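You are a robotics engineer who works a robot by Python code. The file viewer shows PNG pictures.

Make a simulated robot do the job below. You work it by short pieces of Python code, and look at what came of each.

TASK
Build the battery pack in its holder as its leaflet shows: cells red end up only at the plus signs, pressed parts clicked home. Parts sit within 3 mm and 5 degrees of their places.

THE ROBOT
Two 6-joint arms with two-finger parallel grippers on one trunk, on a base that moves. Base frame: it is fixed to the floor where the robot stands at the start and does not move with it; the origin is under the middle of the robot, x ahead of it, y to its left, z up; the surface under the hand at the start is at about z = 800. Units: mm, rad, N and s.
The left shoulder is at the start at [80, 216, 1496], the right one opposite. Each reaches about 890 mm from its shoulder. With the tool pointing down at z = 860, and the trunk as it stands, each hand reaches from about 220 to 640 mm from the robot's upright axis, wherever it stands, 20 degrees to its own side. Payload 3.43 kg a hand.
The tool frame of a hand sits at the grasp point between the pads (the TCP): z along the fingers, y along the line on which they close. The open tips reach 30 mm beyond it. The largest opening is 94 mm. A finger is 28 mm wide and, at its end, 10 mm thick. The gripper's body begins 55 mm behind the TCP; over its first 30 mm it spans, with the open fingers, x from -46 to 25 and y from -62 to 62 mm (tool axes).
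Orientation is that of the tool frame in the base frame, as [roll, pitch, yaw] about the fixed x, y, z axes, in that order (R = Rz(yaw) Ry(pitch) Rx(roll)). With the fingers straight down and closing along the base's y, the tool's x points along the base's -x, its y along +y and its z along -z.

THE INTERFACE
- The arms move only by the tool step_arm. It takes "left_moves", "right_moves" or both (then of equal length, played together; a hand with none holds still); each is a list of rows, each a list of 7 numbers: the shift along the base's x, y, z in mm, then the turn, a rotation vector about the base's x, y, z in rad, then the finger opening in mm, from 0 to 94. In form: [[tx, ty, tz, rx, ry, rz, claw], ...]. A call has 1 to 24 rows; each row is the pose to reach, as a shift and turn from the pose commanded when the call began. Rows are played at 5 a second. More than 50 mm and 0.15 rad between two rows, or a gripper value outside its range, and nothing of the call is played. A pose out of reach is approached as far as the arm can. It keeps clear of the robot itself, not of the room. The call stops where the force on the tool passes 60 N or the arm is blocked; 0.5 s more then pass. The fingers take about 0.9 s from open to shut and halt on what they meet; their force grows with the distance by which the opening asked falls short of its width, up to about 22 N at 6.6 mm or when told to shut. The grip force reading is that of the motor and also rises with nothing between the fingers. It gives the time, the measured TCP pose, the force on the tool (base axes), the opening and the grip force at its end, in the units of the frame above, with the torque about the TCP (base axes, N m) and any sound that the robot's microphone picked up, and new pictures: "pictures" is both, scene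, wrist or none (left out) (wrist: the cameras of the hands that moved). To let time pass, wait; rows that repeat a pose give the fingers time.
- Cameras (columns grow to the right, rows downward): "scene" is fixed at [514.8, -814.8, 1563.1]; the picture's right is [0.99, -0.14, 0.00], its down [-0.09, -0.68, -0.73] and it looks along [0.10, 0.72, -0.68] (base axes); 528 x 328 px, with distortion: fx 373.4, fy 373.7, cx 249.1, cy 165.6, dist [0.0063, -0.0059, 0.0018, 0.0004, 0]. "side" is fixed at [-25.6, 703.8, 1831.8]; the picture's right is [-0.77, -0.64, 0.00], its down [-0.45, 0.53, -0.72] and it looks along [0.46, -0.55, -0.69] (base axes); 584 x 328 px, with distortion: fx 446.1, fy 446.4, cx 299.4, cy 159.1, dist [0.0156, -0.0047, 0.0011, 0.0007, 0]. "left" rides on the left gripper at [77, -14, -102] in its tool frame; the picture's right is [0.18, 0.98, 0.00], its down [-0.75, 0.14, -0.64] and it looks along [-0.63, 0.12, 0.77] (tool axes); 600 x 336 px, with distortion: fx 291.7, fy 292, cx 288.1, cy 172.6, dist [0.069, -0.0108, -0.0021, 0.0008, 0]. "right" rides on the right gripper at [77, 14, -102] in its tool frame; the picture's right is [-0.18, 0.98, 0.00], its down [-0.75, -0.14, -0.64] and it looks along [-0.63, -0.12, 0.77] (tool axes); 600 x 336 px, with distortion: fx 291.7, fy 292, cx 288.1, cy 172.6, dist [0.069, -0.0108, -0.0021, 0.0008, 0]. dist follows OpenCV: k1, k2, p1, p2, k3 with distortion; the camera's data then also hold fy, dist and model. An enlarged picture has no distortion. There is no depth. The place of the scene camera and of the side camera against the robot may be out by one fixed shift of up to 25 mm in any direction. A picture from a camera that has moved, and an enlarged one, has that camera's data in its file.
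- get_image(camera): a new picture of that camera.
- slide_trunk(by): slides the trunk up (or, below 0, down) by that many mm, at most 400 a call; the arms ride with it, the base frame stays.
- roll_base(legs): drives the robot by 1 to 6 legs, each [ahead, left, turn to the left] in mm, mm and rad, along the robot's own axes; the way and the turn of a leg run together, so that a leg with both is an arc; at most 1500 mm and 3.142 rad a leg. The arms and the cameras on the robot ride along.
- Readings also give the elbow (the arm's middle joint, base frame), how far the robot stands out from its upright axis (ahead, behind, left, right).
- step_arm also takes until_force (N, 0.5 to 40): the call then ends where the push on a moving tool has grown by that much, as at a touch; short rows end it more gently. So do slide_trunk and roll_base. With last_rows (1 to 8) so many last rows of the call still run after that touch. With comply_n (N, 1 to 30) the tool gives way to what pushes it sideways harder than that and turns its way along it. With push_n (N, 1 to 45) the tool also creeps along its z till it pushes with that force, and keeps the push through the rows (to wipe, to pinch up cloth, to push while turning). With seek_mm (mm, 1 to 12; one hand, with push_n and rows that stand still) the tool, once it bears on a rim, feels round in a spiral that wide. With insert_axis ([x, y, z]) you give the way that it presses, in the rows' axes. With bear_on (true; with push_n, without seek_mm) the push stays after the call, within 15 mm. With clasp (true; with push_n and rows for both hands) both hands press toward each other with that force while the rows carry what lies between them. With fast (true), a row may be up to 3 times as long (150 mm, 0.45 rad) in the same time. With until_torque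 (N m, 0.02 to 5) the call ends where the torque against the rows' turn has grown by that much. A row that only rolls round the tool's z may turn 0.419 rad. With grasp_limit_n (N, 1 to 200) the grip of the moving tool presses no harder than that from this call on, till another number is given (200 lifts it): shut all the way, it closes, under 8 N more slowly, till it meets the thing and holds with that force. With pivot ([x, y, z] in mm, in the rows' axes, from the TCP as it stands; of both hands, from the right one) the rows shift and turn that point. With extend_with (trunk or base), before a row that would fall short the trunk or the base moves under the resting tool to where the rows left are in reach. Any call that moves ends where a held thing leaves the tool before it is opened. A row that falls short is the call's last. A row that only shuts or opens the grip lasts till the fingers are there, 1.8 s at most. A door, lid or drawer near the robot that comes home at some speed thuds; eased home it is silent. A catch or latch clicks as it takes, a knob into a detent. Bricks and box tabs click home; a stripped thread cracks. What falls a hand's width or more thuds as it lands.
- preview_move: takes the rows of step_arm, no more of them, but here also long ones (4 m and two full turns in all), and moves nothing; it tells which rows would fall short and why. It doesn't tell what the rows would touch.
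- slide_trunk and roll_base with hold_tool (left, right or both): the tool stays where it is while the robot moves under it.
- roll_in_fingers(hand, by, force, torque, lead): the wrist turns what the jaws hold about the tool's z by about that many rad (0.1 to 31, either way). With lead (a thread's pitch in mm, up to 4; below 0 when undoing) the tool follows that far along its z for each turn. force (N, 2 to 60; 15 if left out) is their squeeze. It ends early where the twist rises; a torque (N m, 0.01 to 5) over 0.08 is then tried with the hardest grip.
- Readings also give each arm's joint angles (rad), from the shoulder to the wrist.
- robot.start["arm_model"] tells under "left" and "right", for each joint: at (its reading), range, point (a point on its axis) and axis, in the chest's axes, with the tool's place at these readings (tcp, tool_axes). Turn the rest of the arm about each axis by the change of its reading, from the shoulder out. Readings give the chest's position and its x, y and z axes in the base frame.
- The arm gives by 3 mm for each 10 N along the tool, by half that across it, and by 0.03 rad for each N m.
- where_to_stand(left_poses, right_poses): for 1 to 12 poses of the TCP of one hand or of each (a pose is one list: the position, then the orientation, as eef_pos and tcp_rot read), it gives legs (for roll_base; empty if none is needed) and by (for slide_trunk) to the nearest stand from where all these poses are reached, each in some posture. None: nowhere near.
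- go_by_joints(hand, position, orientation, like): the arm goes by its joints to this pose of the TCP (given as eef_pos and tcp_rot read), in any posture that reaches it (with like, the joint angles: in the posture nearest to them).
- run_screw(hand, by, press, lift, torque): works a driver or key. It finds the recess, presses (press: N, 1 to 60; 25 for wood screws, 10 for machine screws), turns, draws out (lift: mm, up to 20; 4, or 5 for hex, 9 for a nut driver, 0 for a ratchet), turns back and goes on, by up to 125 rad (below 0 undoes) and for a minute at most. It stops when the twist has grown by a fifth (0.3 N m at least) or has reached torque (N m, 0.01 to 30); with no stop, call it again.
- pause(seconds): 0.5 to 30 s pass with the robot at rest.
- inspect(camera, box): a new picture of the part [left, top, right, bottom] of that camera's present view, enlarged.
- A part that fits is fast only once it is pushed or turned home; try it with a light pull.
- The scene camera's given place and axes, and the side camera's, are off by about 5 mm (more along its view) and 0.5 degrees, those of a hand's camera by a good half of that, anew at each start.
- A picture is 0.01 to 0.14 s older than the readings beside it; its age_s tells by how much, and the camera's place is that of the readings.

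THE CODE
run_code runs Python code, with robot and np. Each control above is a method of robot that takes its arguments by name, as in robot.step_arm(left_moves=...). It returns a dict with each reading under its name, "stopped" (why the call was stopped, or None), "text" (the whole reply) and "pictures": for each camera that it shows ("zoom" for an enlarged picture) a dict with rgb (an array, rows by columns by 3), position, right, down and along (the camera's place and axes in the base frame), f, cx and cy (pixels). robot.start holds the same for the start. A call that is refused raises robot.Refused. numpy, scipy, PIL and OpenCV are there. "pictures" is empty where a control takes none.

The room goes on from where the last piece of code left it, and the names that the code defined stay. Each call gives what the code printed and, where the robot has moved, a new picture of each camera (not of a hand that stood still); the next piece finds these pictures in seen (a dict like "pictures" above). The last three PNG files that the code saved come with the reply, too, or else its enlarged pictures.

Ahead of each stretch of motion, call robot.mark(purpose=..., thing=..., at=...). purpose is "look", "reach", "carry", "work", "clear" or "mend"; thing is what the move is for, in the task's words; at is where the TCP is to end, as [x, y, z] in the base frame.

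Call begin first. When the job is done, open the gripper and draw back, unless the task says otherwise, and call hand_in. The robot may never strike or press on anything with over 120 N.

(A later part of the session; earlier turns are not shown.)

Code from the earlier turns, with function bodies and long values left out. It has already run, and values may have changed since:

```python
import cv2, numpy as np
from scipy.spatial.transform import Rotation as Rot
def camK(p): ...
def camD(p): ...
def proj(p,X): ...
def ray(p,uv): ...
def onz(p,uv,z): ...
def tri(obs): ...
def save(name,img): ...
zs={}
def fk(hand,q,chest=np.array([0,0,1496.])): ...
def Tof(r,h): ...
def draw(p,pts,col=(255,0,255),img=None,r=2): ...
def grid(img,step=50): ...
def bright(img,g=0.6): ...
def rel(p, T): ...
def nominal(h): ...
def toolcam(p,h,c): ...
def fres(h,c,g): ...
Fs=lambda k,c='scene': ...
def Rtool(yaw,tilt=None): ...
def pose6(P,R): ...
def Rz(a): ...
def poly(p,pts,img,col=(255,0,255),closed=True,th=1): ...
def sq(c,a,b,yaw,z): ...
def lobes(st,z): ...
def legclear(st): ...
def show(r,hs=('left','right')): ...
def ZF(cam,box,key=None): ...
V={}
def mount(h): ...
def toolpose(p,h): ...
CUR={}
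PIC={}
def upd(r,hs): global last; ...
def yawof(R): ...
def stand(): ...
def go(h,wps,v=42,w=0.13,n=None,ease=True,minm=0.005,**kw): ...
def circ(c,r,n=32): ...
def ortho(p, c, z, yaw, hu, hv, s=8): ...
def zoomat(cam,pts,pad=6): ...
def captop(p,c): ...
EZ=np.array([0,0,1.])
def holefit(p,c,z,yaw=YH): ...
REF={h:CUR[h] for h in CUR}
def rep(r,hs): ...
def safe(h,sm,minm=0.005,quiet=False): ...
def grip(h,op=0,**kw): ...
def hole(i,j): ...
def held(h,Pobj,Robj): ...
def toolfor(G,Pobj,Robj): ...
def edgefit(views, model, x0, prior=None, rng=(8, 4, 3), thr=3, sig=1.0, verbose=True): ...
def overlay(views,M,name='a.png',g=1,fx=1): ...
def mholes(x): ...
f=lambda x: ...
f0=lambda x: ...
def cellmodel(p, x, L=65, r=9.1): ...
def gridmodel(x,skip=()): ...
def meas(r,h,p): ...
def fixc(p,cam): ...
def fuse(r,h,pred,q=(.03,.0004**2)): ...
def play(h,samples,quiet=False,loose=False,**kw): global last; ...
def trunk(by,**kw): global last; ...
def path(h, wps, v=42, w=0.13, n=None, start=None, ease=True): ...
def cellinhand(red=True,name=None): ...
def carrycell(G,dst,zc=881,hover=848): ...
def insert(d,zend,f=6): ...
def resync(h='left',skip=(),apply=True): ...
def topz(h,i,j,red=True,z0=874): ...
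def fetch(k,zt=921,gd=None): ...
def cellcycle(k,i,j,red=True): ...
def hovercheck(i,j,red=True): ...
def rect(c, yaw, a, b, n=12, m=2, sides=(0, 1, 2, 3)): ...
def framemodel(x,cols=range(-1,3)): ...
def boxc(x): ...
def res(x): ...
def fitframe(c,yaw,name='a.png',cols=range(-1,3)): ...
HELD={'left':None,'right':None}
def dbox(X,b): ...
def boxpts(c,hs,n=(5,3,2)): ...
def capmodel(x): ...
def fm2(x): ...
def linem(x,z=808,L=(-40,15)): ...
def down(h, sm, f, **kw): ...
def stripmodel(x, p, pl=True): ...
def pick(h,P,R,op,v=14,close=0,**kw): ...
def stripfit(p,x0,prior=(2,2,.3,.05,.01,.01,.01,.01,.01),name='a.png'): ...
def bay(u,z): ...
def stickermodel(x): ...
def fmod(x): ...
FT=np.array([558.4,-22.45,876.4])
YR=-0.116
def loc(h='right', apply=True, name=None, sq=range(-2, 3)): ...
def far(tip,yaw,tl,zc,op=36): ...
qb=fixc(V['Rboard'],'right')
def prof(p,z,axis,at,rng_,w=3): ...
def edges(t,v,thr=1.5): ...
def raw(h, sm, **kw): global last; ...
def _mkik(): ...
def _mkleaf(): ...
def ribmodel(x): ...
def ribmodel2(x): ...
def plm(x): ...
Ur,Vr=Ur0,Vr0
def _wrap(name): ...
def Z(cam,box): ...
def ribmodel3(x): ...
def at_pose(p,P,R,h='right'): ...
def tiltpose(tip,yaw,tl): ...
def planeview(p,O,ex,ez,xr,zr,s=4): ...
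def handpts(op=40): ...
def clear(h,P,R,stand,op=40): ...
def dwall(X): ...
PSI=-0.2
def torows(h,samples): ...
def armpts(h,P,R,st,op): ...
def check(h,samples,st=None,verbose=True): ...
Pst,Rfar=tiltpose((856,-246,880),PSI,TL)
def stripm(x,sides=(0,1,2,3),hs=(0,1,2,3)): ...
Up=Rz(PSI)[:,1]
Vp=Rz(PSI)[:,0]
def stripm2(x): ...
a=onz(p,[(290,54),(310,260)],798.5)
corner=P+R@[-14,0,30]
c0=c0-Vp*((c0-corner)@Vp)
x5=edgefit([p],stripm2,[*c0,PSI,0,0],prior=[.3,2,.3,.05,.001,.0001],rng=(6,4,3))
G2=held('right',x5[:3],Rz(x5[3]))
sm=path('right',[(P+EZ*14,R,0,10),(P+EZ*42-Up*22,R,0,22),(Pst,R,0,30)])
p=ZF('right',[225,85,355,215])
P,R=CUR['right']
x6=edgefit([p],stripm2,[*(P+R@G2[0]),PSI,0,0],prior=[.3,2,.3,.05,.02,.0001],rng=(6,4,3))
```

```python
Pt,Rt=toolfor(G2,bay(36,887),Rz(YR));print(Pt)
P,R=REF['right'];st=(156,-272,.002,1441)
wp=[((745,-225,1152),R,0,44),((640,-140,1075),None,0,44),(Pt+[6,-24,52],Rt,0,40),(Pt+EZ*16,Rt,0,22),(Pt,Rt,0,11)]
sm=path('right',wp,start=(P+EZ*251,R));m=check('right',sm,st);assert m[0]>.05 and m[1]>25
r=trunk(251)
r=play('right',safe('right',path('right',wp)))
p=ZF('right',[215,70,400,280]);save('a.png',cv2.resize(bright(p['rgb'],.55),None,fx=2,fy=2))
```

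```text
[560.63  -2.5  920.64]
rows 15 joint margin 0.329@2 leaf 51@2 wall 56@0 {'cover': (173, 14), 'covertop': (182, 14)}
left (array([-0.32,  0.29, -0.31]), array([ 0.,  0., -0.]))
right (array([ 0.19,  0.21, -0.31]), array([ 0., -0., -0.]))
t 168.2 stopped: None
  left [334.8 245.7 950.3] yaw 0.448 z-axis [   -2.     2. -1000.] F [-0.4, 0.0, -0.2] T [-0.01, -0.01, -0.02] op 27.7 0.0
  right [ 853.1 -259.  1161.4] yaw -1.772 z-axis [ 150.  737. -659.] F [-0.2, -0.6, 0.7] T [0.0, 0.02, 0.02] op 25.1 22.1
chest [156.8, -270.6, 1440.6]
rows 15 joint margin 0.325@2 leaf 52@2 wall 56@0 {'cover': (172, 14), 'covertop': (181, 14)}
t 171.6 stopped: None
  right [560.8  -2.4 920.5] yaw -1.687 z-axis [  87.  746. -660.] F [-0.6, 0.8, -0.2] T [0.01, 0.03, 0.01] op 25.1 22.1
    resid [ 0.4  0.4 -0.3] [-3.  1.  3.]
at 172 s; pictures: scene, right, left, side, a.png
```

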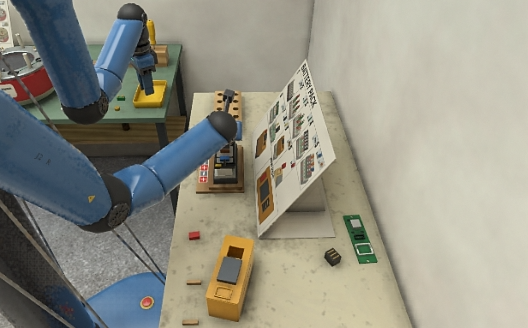

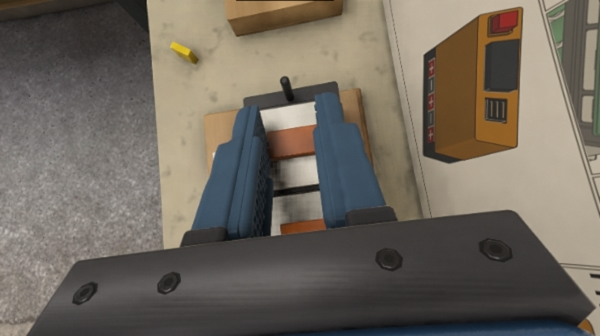

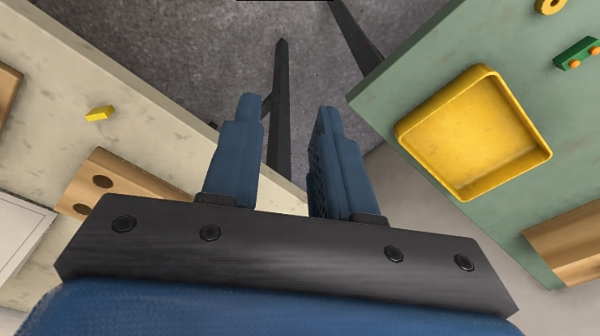

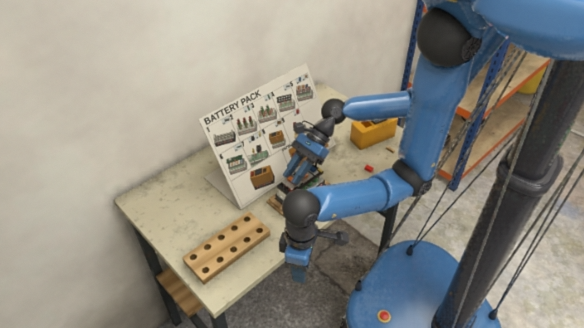

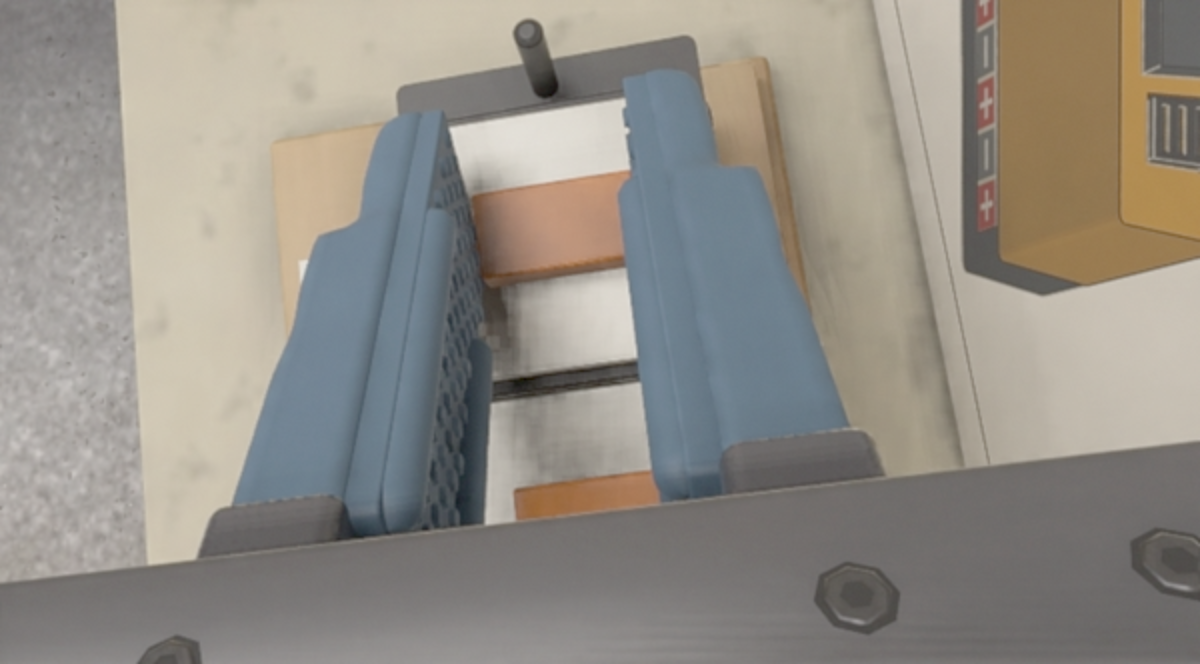

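```python
pA=ZF('right',[236,72,348,135]);pB=ZF('right',[250,165,350,221]);pS=ZF('right',[225,85,355,215])
def endm(x):
    c=np.array(x[:3]);R=Rz(x[3]);L=lambda a,b,n=14:c+np.linspace(a,b,n)@R.T
    return [(L([-24,70.9,0],[-5,70.9,0]),0,[0]),(L([6,70.9,0],[24,70.9,0]),0,[0]),(L([-28,68,0],[-28,65,0],6),0,[0]),(L([28,68,0],[28,64,0],6),0,[0]),(L([-13,10.0,2.2],[8,10.0,2.2]),0,[1])]
xe=edgefit([pA,pB],endm,[*FT,YR],prior=[2,2,1.5,.01],rng=(12,6,4,3))
P,R=CUR['right'];x7=edgefit([pS],stripm2,[*(P+R@G2[0]),YR,0,0],prior=[.01,2,.3,.05,.001,.0001],rng=(6,4,3))
overlay([pA,pB],endm(xe),'a.png',g=.55,fx=1.6)
print('frame off',(xe[:3]-FT)@Rz(YR),'strip - frame',(x7[:3]-xe[:3])@Rz(xe[3]),x7[3]-xe[3],'camera',(pA['position']-xe[:3])@Rz(YR))
cen=xe[:2]
print('rib',edges(*prof(pB,xe[2]+3,'u',-3,(6,18),3),3));print('end',edges(*prof(pA,xe[2]+3,'u',8,(54,74),2),3))
```

```text
fit [557.64, -21.394, 877.062, -0.118] n 53 med 0.21
fit [562.678, 13.707, 886.297, -0.114, 0.0, 0.0] n 61 med 0.52
frame off [-0.88  0.96  0.66] strip - frame [ 0.89 35.45  9.24] 0.0036555333440684012 camera [ 12.86  -2.96 159.66]
rib [(10.0, -205), (10.7, 108), (11.0, -104), (11.6, 40), (12.6, -28), (13.2, -22), (13.7, 201), (14.3, 169)]
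end [(59.8, -220), (60.0, -221), (61.1, -68), (61.5, 76), (69.5, 251)]
at 172 s; pictures: a.png
```

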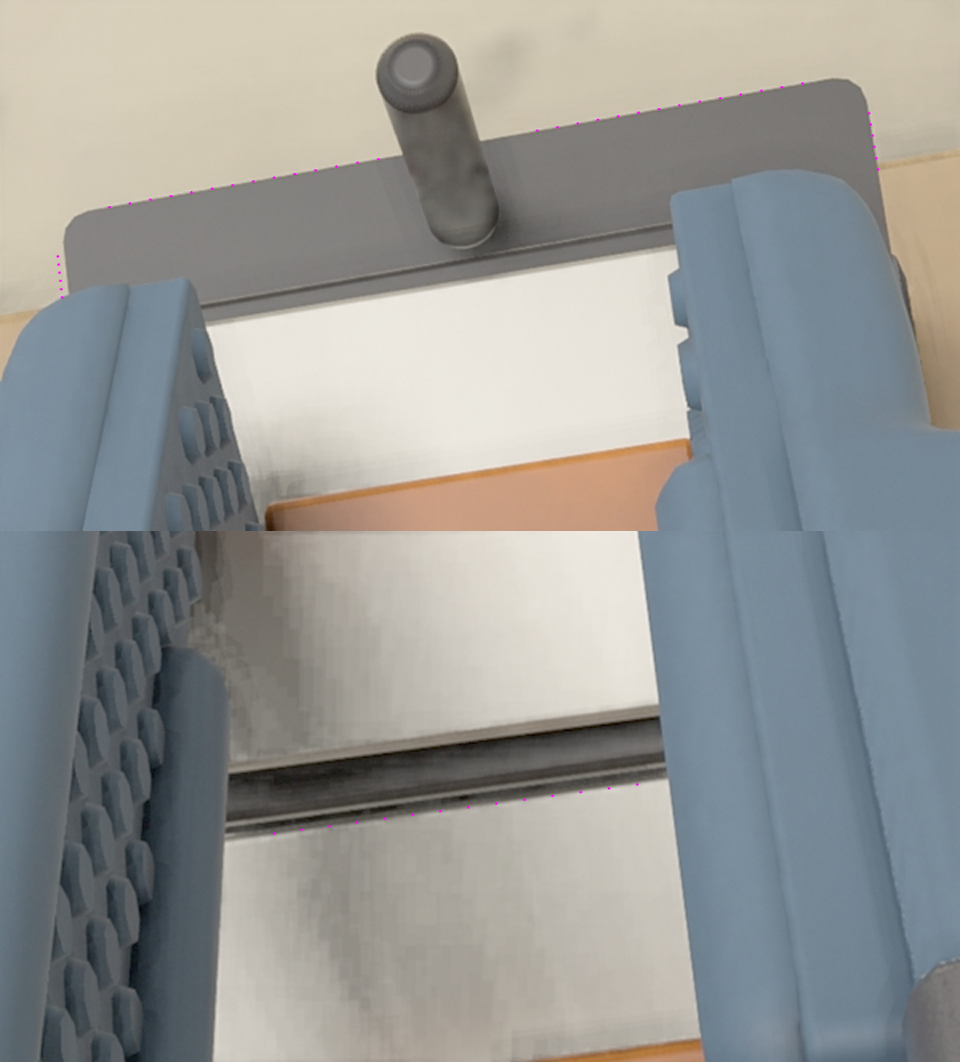

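```python
P,R=REF['right'];Pq=P+Ur*.7-Vr*.4;R2=Rz(-.002)@R
robot.mark(purpose='work',thing='orange strip',at=(Pq-EZ*7).tolist())
r=down('right',[(Pq-EZ*z,R2,0) for z in(1.5,3.5,5.5,7.5,9,10.5,12)],7)
print('sank',P[2]-REF['right'][0][2])
pA=ZF('right',[236,72,348,135]);pB=ZF('right',[250,165,350,221]);save('a.png',cv2.resize(np.vstack([bright(pA['rgb'],.55),bright(pB['rgb'],.55)]),None,fx=1.4,fy=1.4))
```

```text
t 173.9 stopped: stopped in row 7 (right hand): the force on the tool changed by as much as was asked; the commanded pose now lies on the row's line, as far along as the tool got
  right [560.4  -1.  912.6] yaw -1.684 z-axis [  85.  743. -664.] F [0.5, 0.4, 1.4] T [-0.1, -0.04, -0.01] op 25.1 22.5
    heard: snap
    stopped in row 7 (right hand): the force on the tool changed by as much as was asked; the commanded pose now lies on the row's line, as far along as the tool got
    resid [-0.1  0.6  4.1] [-5. -1.  4.]
sank 7.8788830608518765
at 174 s; pictures: scene, right, side, a.png
```

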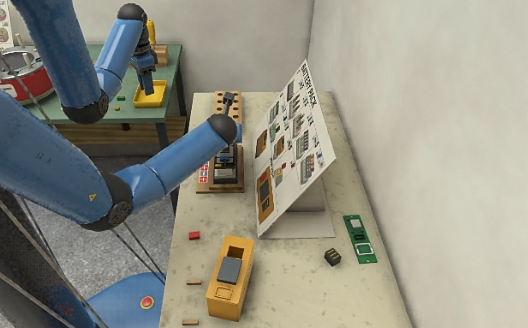

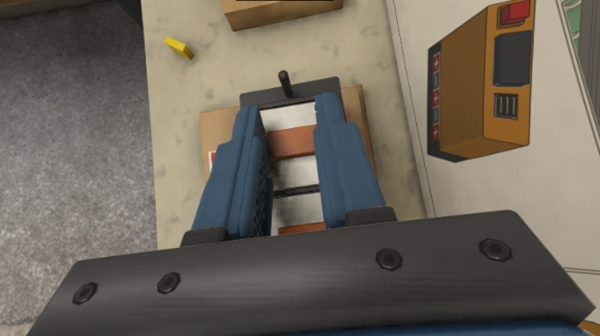

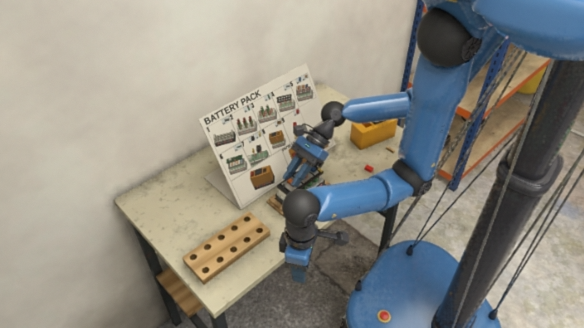

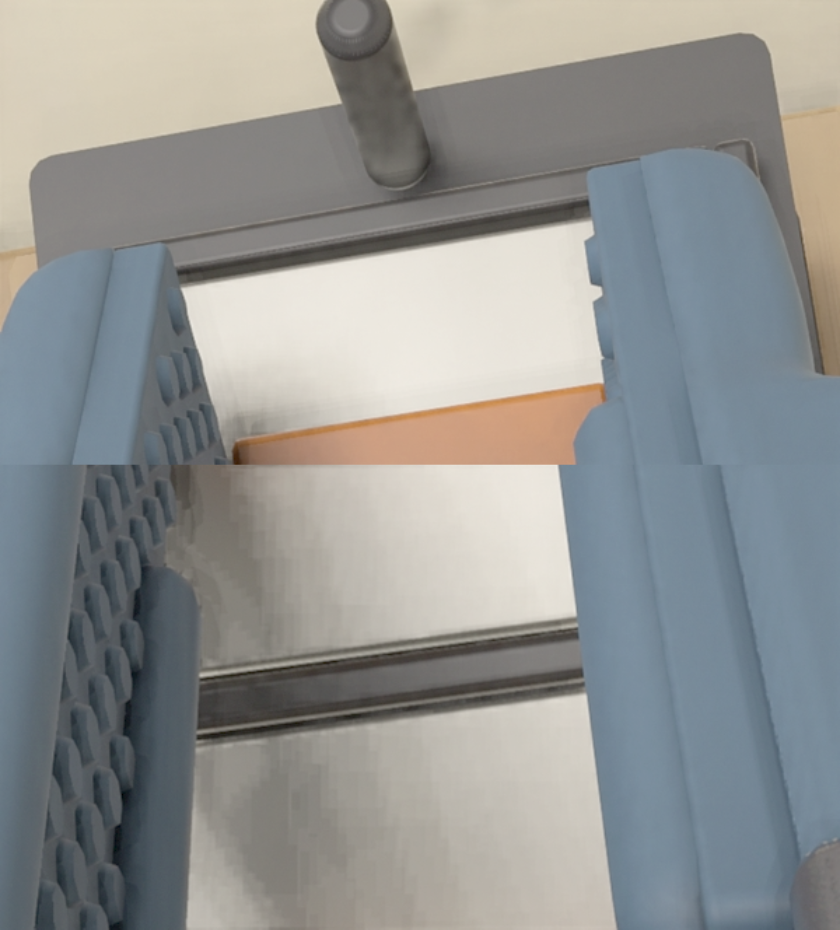

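```python
P,R=REF['right'];HELD['right']=None
robot.mark(purpose='clear',thing='orange strip',at=(P+EZ*16).tolist())
r=play('right',[(P+EZ*.9,R,25),(P+EZ*.9,R,35)])
save('a.png',cv2.resize(bright(ZF('right',[225,65,365,215])['rgb'],.55),None,fx=1.6,fy=1.6))
```

```text
t 174.6 stopped: None
  right [560.2  -1.4 913.2] yaw -1.690 z-axis [  89.  745. -661.] F [-0.3, -0.4, 0.6] T [0.01, -0.01, 0.01] op 34.8 0.0
    resid [-0.8  0.6 -1.2] [-5. -2. -5.]
at 175 s; pictures: scene, right, side, a.png
```

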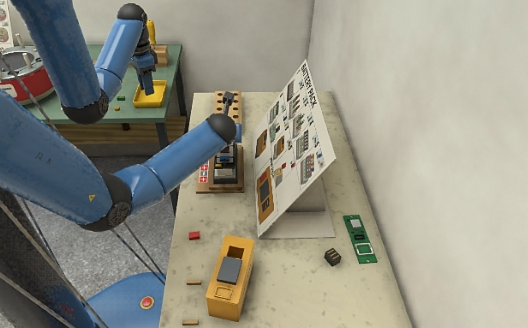

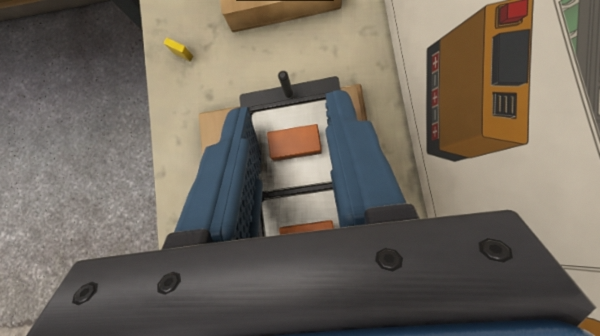

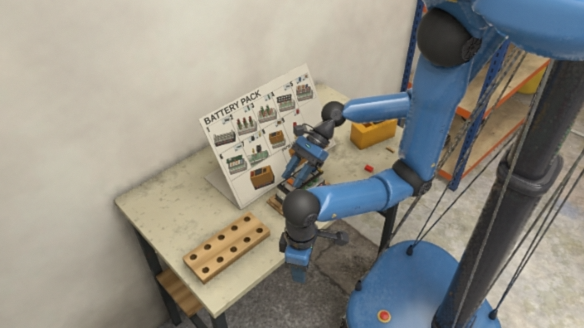

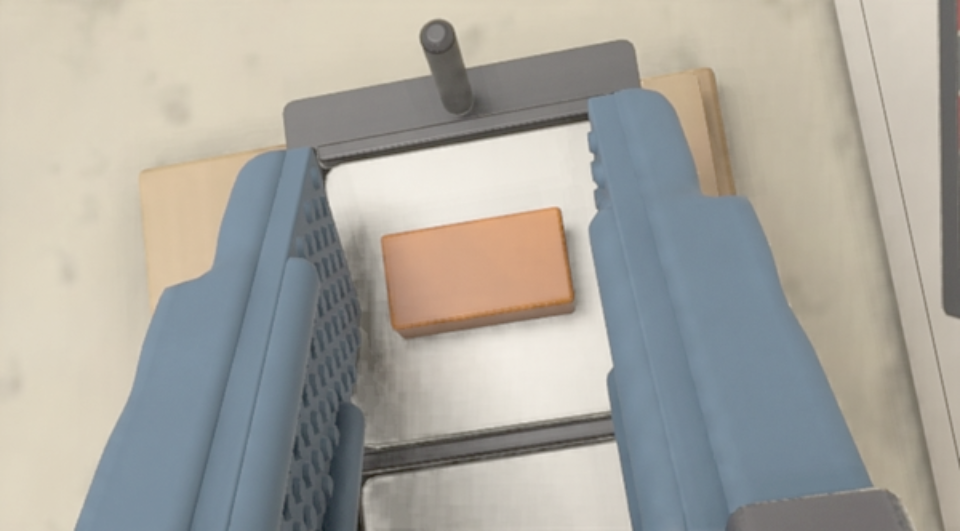

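```python
im,bk=ortho(qb,(862.8,-310),800.5,-.053,80,30,7);im=bright(im,.7)
for k in range(-70,71,10): cv2.line(im,(560-7*k,0),(560-7*k,10),(255,255,0),1);cv2.putText(im,str(k),(552-7*k,22),0,.35,(255,255,0),1)
for k in range(-20,21,10): cv2.line(im,(0,210-7*k),(10,210-7*k),(255,255,0),1);cv2.putText(im,str(k),(12,214-7*k),0,.35,(255,255,0),1)
im2,_=ortho(V['Rb3'],(862.8,-310),800.5,-.053,80,30,7)
im3,_=ortho(fixc(zs['board'],'scene'),(862.8,-316),800.5,-.053,80,30,7)
save('a.png',np.vstack([im,bright(im2,.7),bright(im3,.7)]))
print((qb['position']-[862.8,-310,800.5])@Rz(-.053),(V['Rb3']['position']-[862.8,-310,800.5])@Rz(-.053))
```

```text
[-154.98 -119.06  381.72] [-159.11 -110.75  177.73]
at 175 s; pictures: a.png
```

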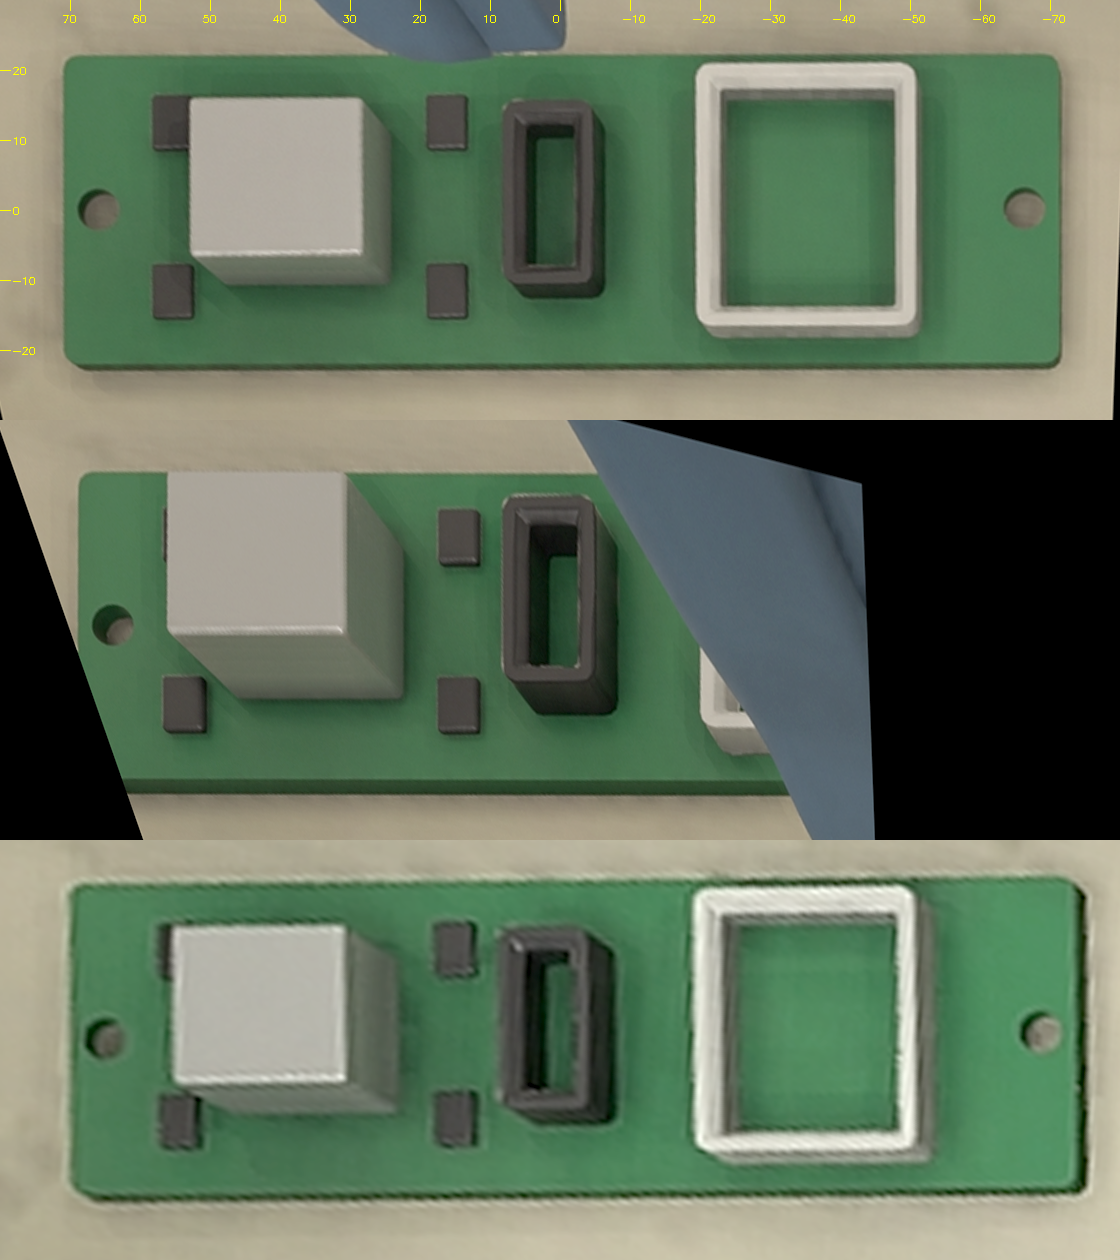

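```python
BD=np.array([861.0,-310.5,800.2]);BY=-0.053;Ub=Rz(BY)[:,1];Vb=Rz(BY)[:,0];Rbd=Rtool(-np.pi/2+BY)
Pw=BD-Ub*36;DZ2=211;Ph=np.r_[Pw[0]-12,Pw[1]-4,892.]
P,R=REF['right'];tl=lambda t,y:Rtool(-np.pi/2+y,Rz(y)[:,0]*t)
wp=[(P+EZ*16,R,35,14),(P+EZ*46-Ur*35,R,38,34),((585,-235,1005),tl(.7,-.1),42),((690,-385,1060),tl(.45,-.08),44),((795,-385,1098),tl(.15,BY),44),(Ph+EZ*DZ2,Rbd,44,26)]
sm=path('right',wp);check('right',sm)
check('right',[(Ph+EZ*z,Rbd,44) for z in np.linspace(0,DZ2,26)],[(156,-272,.002,1230+z) for z in np.linspace(0,DZ2,26)])
check('right',path('right',[(np.r_[Pw[:2],860],Rbd,44),(np.r_[Pw[:2],834],Rbd,44)],v=10,start=(Ph,Rbd)),(156,-272,.002,1230))
robot.mark(purpose='reach',thing='board',at=[*Pw[:2].tolist(),834])
r=play('right',safe('right',sm))
save('a.png',cv2.resize(bright(ZF('side',[275,155,340,200])['rgb'],.6),None,fx=1.5,fy=1.5));save('b.png',cv2.resize(bright(ZF('scene',[198,128,258,190])['rgb'],.6),None,fx=1.5,fy=1.5))
```

```text
rows 19 joint margin -0.034@14 leaf 61@18 wall 17@18 {'cover': (121, 9), 'covertop': (130, 10)}
rows 26 joint margin 0.144@3 leaf 32@0 wall 17@0 {'cover': (115, 0), 'covertop': (104, 0)}
rows 7 joint margin 0.173@0 leaf 30@2 wall 6@3 {'cover': (117, 6), 'covertop': (107, 0)}
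rows 19 joint margin -0.034@14 leaf 61@18 wall 17@18 {'cover': (121, 9), 'covertop': (130, 10)}
Traceback (most recent call last):
  File "code110", line 10, in <module>
    r=play('right',safe('right',sm))
                   ~~~~^^^^^^^^^^^^
  File "code27", line 23, in safe
    if m<minm or lf<8 or wl<5 or len(sm)>24: raise RuntimeError('path not safe %s'%((m,lf,wl,len(sm)),))
                                             ^^^^^^^^^^^^^^^^^^^^^^^^^^^^^^^^^^^^^^^^^^^^^^^^^^^^^^^^^^^
RuntimeError: path not safe (np.float64(-0.03420711475831828), np.float64(61.22542484304069), np.float64(17.16304008772714), 19)
at 175 s; pictures: none, as the robot has not moved
```

```python
wp=[(P+EZ*16,R,35,14),(P+EZ*46-Ur*35,R,38,34),((585,-235,990),tl(.7,-.1),42),((695,-380,1012),tl(.45,-.08),44),((805,-385,1065),tl(.15,BY),44),(Ph+EZ*DZ2,Rbd,44,30)]
sm=path('right',wp)
r=play('right',safe('right',sm,minm=.04))
save('a.png',cv2.resize(bright(ZF('side',[275,155,340,200])['rgb'],.6),None,fx=1.5,fy=1.5));save('b.png',cv2.resize(bright(ZF('scene',[198,128,258,190])['rgb'],.6),None,fx=1.5,fy=1.5))
```

```text
rows 18 joint margin 0.094@13 leaf 49@10 wall 17@17 {'cover': (94, 9), 'covertop': (106, 10)}
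t 178.7 stopped: None
  right [ 846.9 -350.8 1102.8] yaw -1.624 z-axis [   -0.    -0. -1000.] F [-1.1, -0.4, 0.7] T [-0.01, -0.01, 0.01] op 43.7 0.1
    resid [-0.8 -1.4 -0.7] [-2.  1. -1.]
at 179 s; pictures: scene, right, side, a.png, b.png
```

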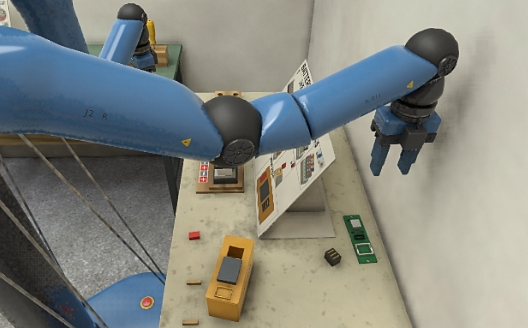

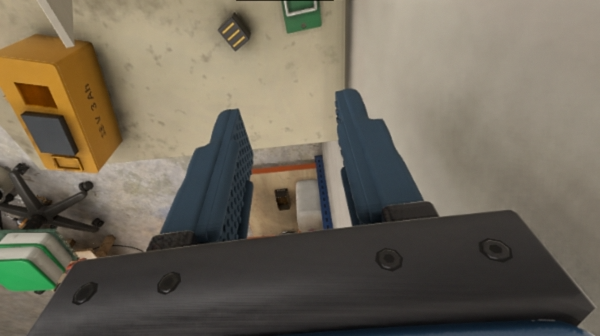

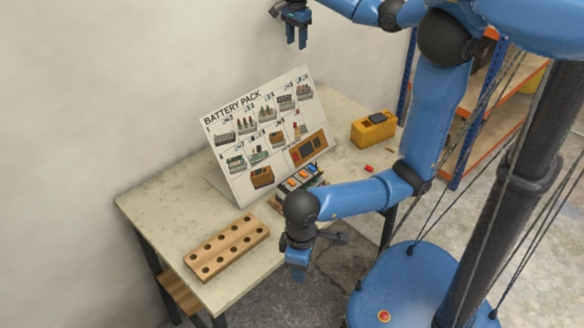

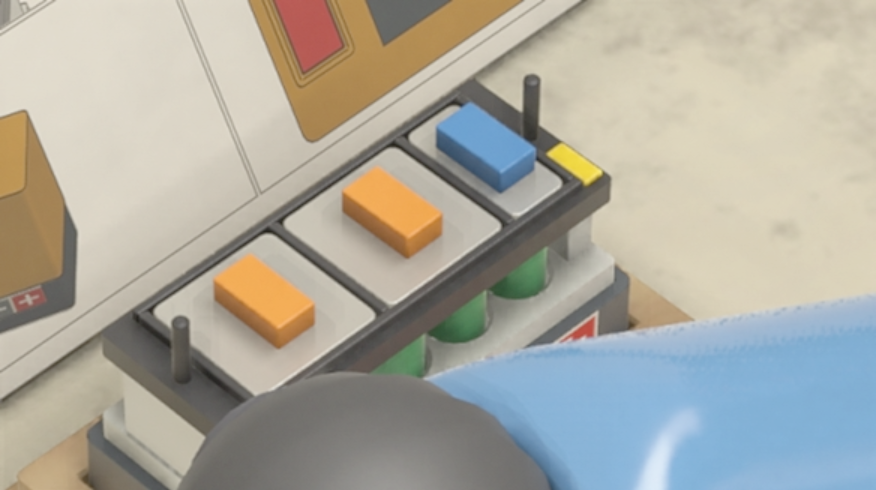

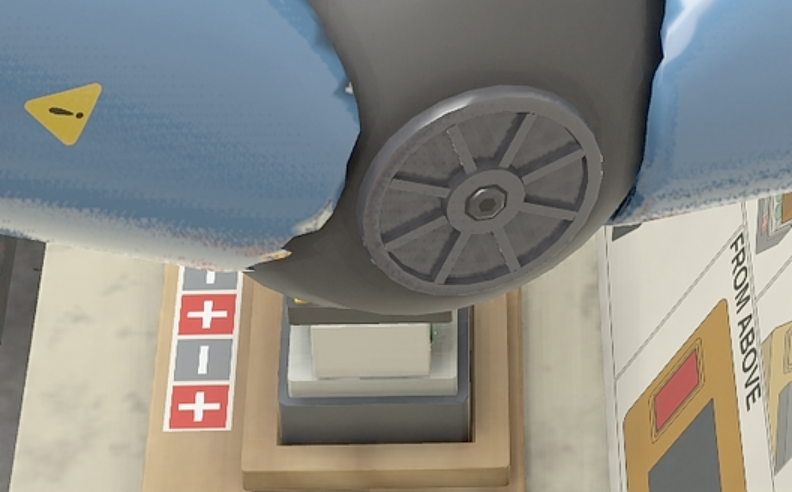

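```python
V['Rcv']=ZF('right',[0,25,135,185]);V['Rcn']=ZF('right',[205,0,335,72]);w_=ZF('right',[300,100,380,235])
save('a.png',np.hstack([bright(V['Rcv']['rgb'],.7),grid(bright(w_['rgb'],.7))]))
r=trunk(-DZ2)
p=ZF('right',[205,0,375,140]);save('b.png',cv2.resize(bright(p['rgb'],.7),None,fx=1.6,fy=1.6))
```

```text
left (array([0.32, 0.86, 1.05]), array([ 0.,  0., -0.]))
right (array([-0.3 , -0.43, -0.15]), array([-0.,  0., -0.]))
t 181.7 stopped: None
  left [335.  246.2 739.8] yaw 0.448 z-axis [   -2.     2. -1000.] F [-0.2, 0.4, 0.7] T [0.0, -0.01, 0.0] op 27.7 0.0
  right [ 846.8 -351.   891.7] yaw -1.624 z-axis [   -0.    -0. -1000.] F [-0.7, 0.2, -0.1] T [0.02, -0.02, -0.01] op 43.7 0.1
chest [156.0, -271.3, 1230.3]
at 182 s; pictures: scene, right, left, side, a.png, b.png
```

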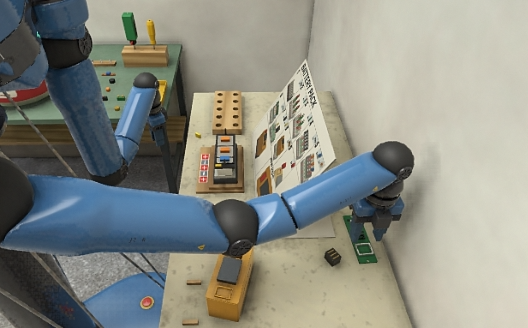

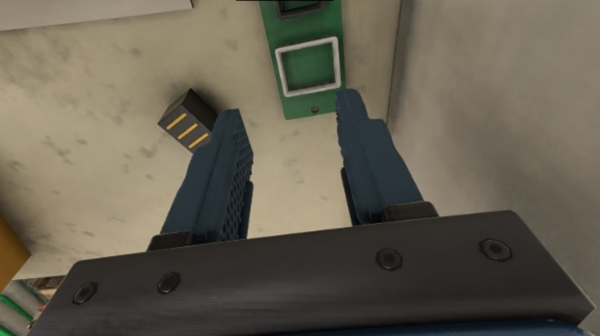

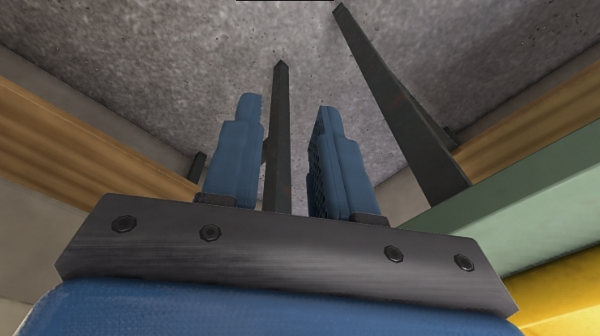

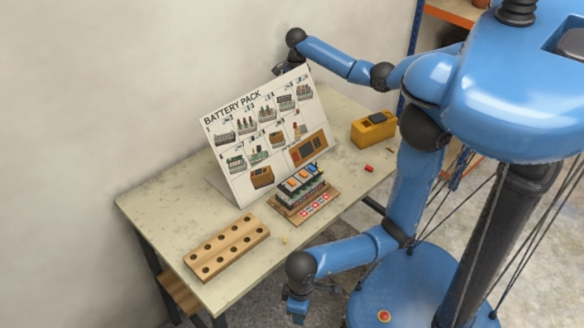

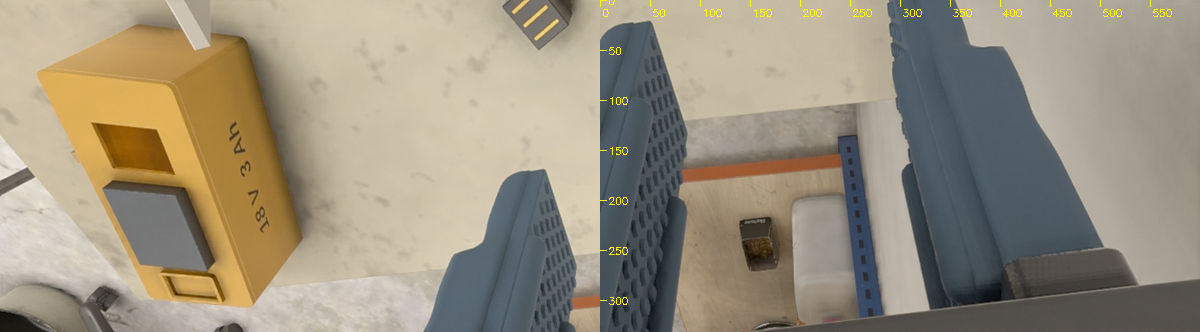

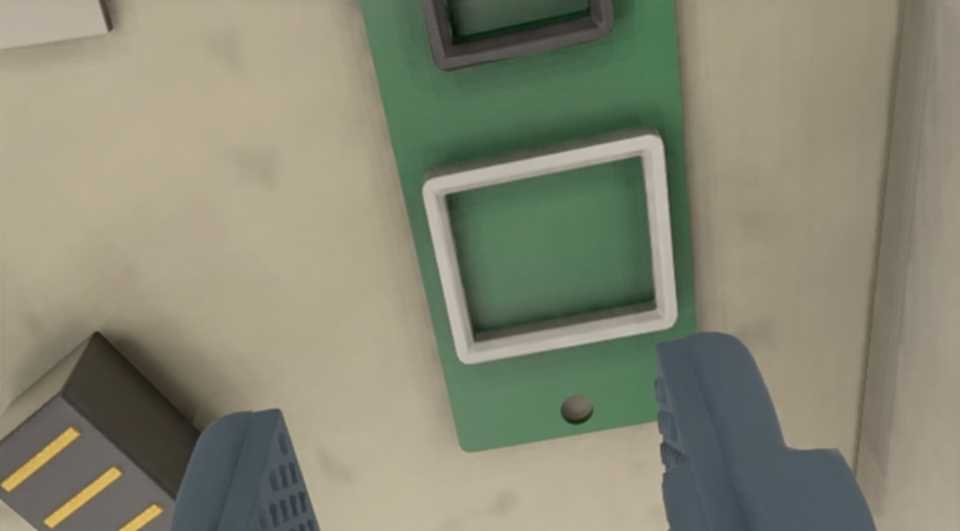

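```python
def boardm(x,ur=(-66,5),sock=True):
    # x: centre of the top face, yaw, socket half v, half u, height, socket centre u
    c=np.array(x[:3]);R=Rz(x[3]);L=lambda a,b,n=16:c+np.linspace(a,b,n)@R.T
    out=[(L([s_*22,ur[0],0],[s_*22,ur[1],0],24),0) for s_ in(-1,1)]+[(L([-18,-71,0],[16,-71,0]),0),(circ(c+R@[0,-66,0],3,20),0)]
    if sock: out+=[(e,0) for e in rect(c+R@[0,x[7],x[6]],x[3],x[4],x[5],14,3)]
    return out
a=onz(p,[(576/1.6,409/1.6)],800.2)[0];print(a)
xbd=edgefit([p],boardm,[*(a+Ub*66),BY,18.3,15.3,5.3,-36],prior=[2,2,1.5,.03,.5,.5,1,.5],rng=(6,4,3))
overlay([p],boardm(xbd),'a.png',g=.7,fx=1.6)
e=onz(PIC['right'],[(401,2),(386,128)],797.5);print('table edge',e,dwall(e))
print('floor line',onz(w_,[(256,106),(280,240)],0),dwall(onz(w_,[(256,106),(280,240)],0)))
```

```text
[ 857.97 -378.12  800.2 ]
fit [861.439, -311.617, 801.289, -0.051, 18.33, 15.373, 5.315, -36.034] n 138 med 0.24
table edge [[ 915.34 -327.96  797.5 ]
 [ 906.1  -407.86  797.5 ]] [1.64 1.28]
floor line [[  834.78 -1111.98     0.  ]
 [  827.08 -1498.32     0.  ]] [-11.79 -50.19]
at 182 s; pictures: a.png
```

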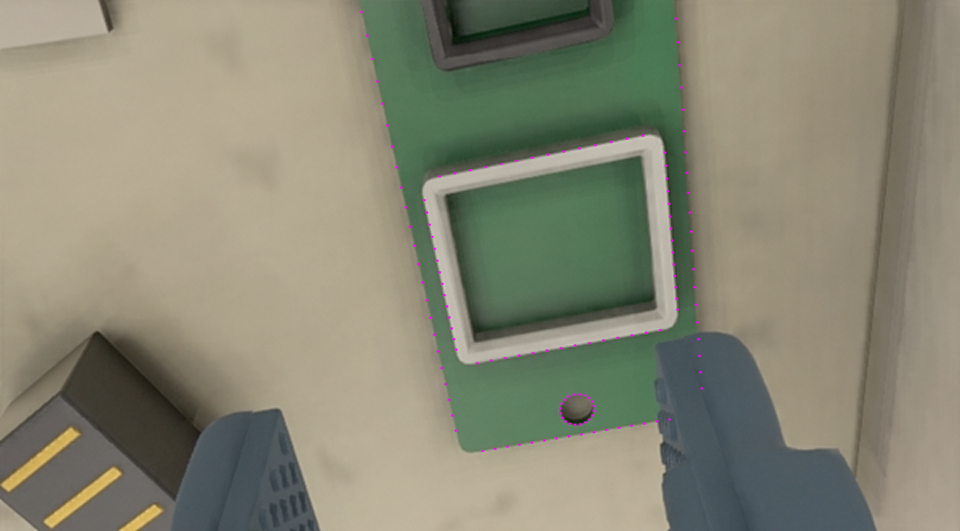

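```python
BY=xbd[3];Ub=Rz(BY)[:,1];Vb=Rz(BY)[:,0];Rbd=Rtool(-np.pi/2+BY);Pw=xbd[:3]-Ub*36
sm=path('right',[(np.r_[Pw[:2],858],Rbd,43,22),(np.r_[Pw[:2],842],Rbd,43,12)]);r=play('right',safe('right',sm,minm=.02))
p=ZF('right',[215,20,375,190]);xb1=edgefit([p],lambda x:boardm(x,(-20,20)),xbd,prior=[2,2,1.5,.03,.02,.02,.05,.02],rng=(6,4,3));overlay([p],boardm(xb1,(-20,20)),'a.png',g=.7,fx=1.6)
P,R=CUR['right'];print('socket in tool',R.T@(xb1[:3]-Ub*36-P))
```

```text
rows 4 joint margin 0.212@0 leaf 31@0 wall 5@2 {'cover': (119, 3), 'covertop': (110, 0)}
t 182.9 stopped: None
  right [ 859.4 -347.9  841.6] yaw -1.623 z-axis [   -1.     0. -1000.] F [0.5, -0.7, 0.5] T [-0.01, -0.01, 0.0] op 43.7 0.0
    resid [-0.7 -1.  -1.2] [ 0.  3. -3.]
fit [861.443, -311.315, 801.569, -0.05, 18.326, 15.369, 5.308, -36.033] n 129 med 0.24
socket in tool [ 0.63  0.23 40.04]
at 183 s; pictures: scene, right, side, a.png
```

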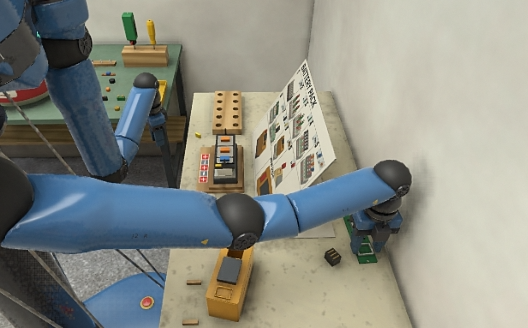

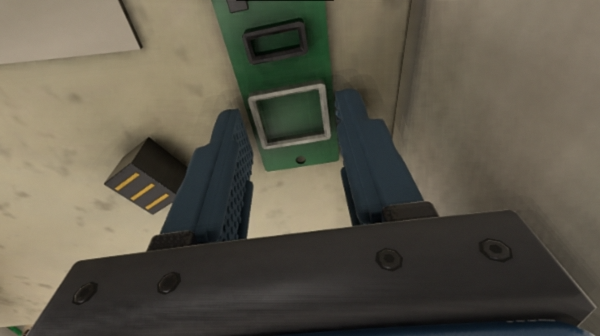

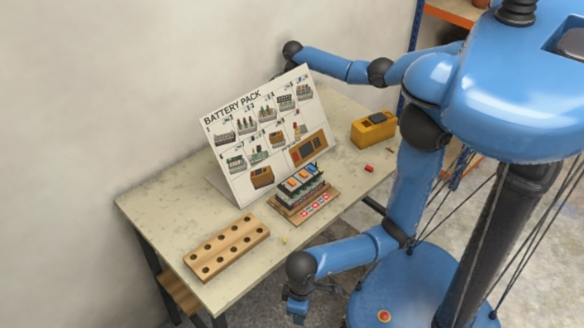

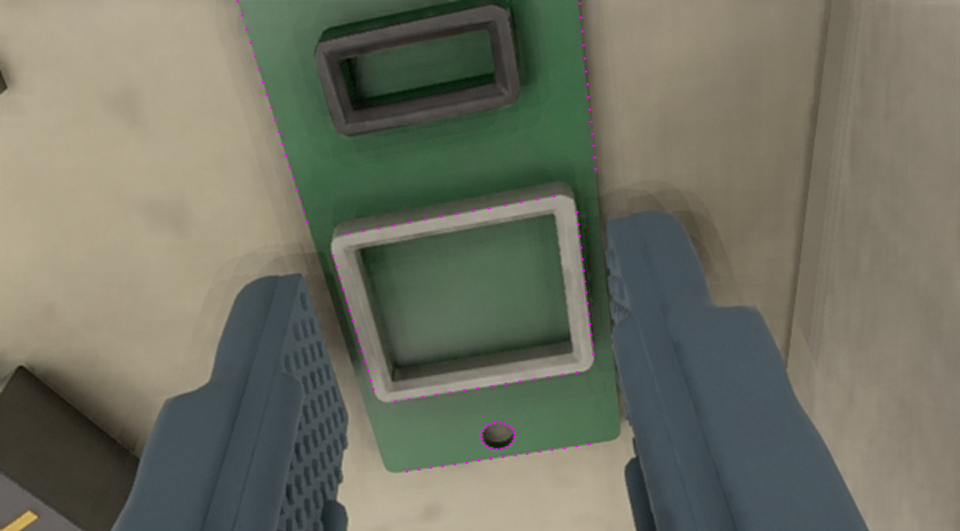

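```python
P,R=REF['right'];Pg=P-EZ*6+Vb*.2
r=play('right',[(P-EZ*3.5+Vb*.2,R,43),(Pg,R,43),(Pg,R,0)])
p=ZF('right',[215,20,375,190]);xb2=edgefit([p],lambda x:boardm(x,(-15,20)),xb1,prior=[2,2,1.5,.03,.02,.02,.05,.02],rng=(6,4,3));overlay([p],boardm(xb2,(-15,20)),'a.png',g=.7,fx=1.6)
Gb=held('right',xb2[:3],Rz(xb2[3]));print(Gb[0])
```

```text
t 184.5 stopped: None
  right [ 859.6 -348.   835.5] yaw -1.623 z-axis [   -1.     0. -1000.] F [0.6, 0.8, 0.7] T [-0.03, 0.0, -0.01] op 35.6 21.8
    resid [ 0.2 -0.3 -0.3] [ 0.  1. -2.]
fit [861.533, -311.483, 801.249, -0.054, 17.921, 15.261, 5.313, -36.034] n 115 med 0.25
[36.55  0.02 34.28]
at 185 s; pictures: scene, right, side, a.png
```

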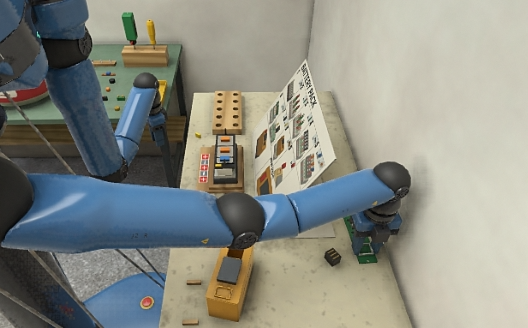

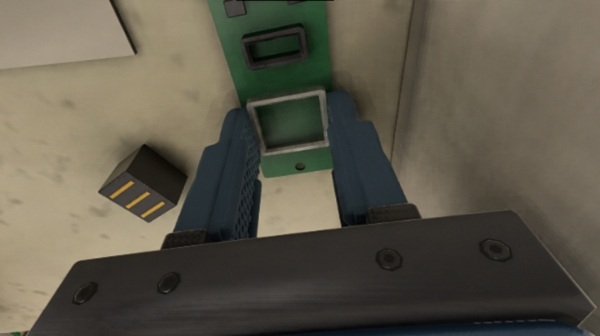

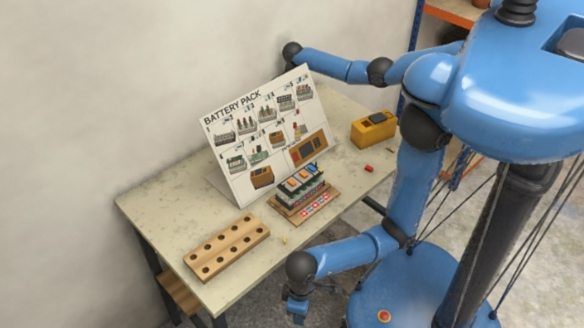

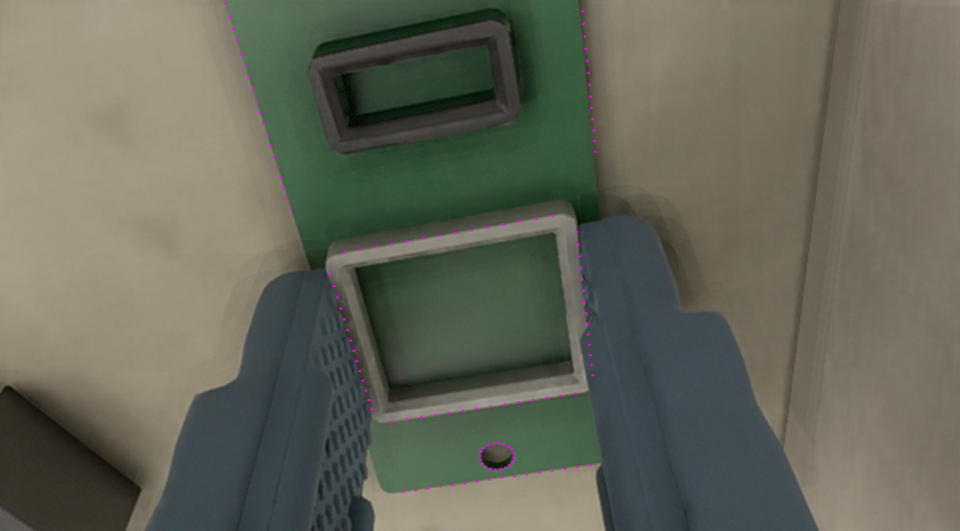

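```python
HELD['right']=boxpts([0,0,4],(22,71,8),(3,7,2))@Gb[1].T+Gb[0]
P,R=REF['right'];robot.mark(purpose='carry',thing='board',at=bay(-36,925).tolist())
sm=path('right',[(P+EZ*10-Vb*1,R,0,8),((846,-372,872),R,0,18)]);r=play('right',safe('right',sm,minm=.02))
def boardm2(x,ur=(-15,20)):
    c=np.array(x[:3]);R=Rz(x[3])@Rot.from_rotvec([x[4],x[5],0]).as_matrix();L=lambda a,b,n=16:c+np.linspace(a,b,n)@R.T
    t=np.linspace(0,6.1,20)
    return [(L([s_*22,ur[0],0],[s_*22,ur[1],0],24),0) for s_ in(-1,1)]+[(L([-18,-71,0],[16,-71,0]),0),(c+np.c_[3*np.cos(t),-66+3*np.sin(t),0*t]@R.T,0),(L([-14,-36-15.37,5.3],[14,-36-15.37,5.3]),0),(L([-14,-36+15.37,5.3],[14,-36+15.37,5.3]),0)]
p=ZF('right',[215,20,375,190]);P,R=CUR['right']
xb3=edgefit([p],boardm2,[*(P+R@Gb[0]),xb2[3],0,0],prior=[2,2,2,.03,.03,.0001],rng=(6,4,3));overlay([p],boardm2(xb3),'a.png',g=.7,fx=1.6);print(R.T@(xb3[:3]-P))
```

```text
rows 5 joint margin 0.172@4 leaf 33@1 wall 5@0 {'cover': (104, 4), 'covertop': (93, 4)}
t 186.0 stopped: None
  right [ 846.1 -372.1  871.8] yaw -1.623 z-axis [   -1.    -0. -1000.] F [-0.6, 0.7, -1.0] T [-0.05, -0.03, 0.04] op 35.6 21.5
    resid [ 0.4 -0.3 -0.7] [-2.  0. -1.]
fit [847.713, -336.164, 836.516, -0.052, -0.003, -0.0] n 98 med 0.24
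[35.96 -0.23 35.29]
at 186 s; pictures: scene, right, side, a.png
```

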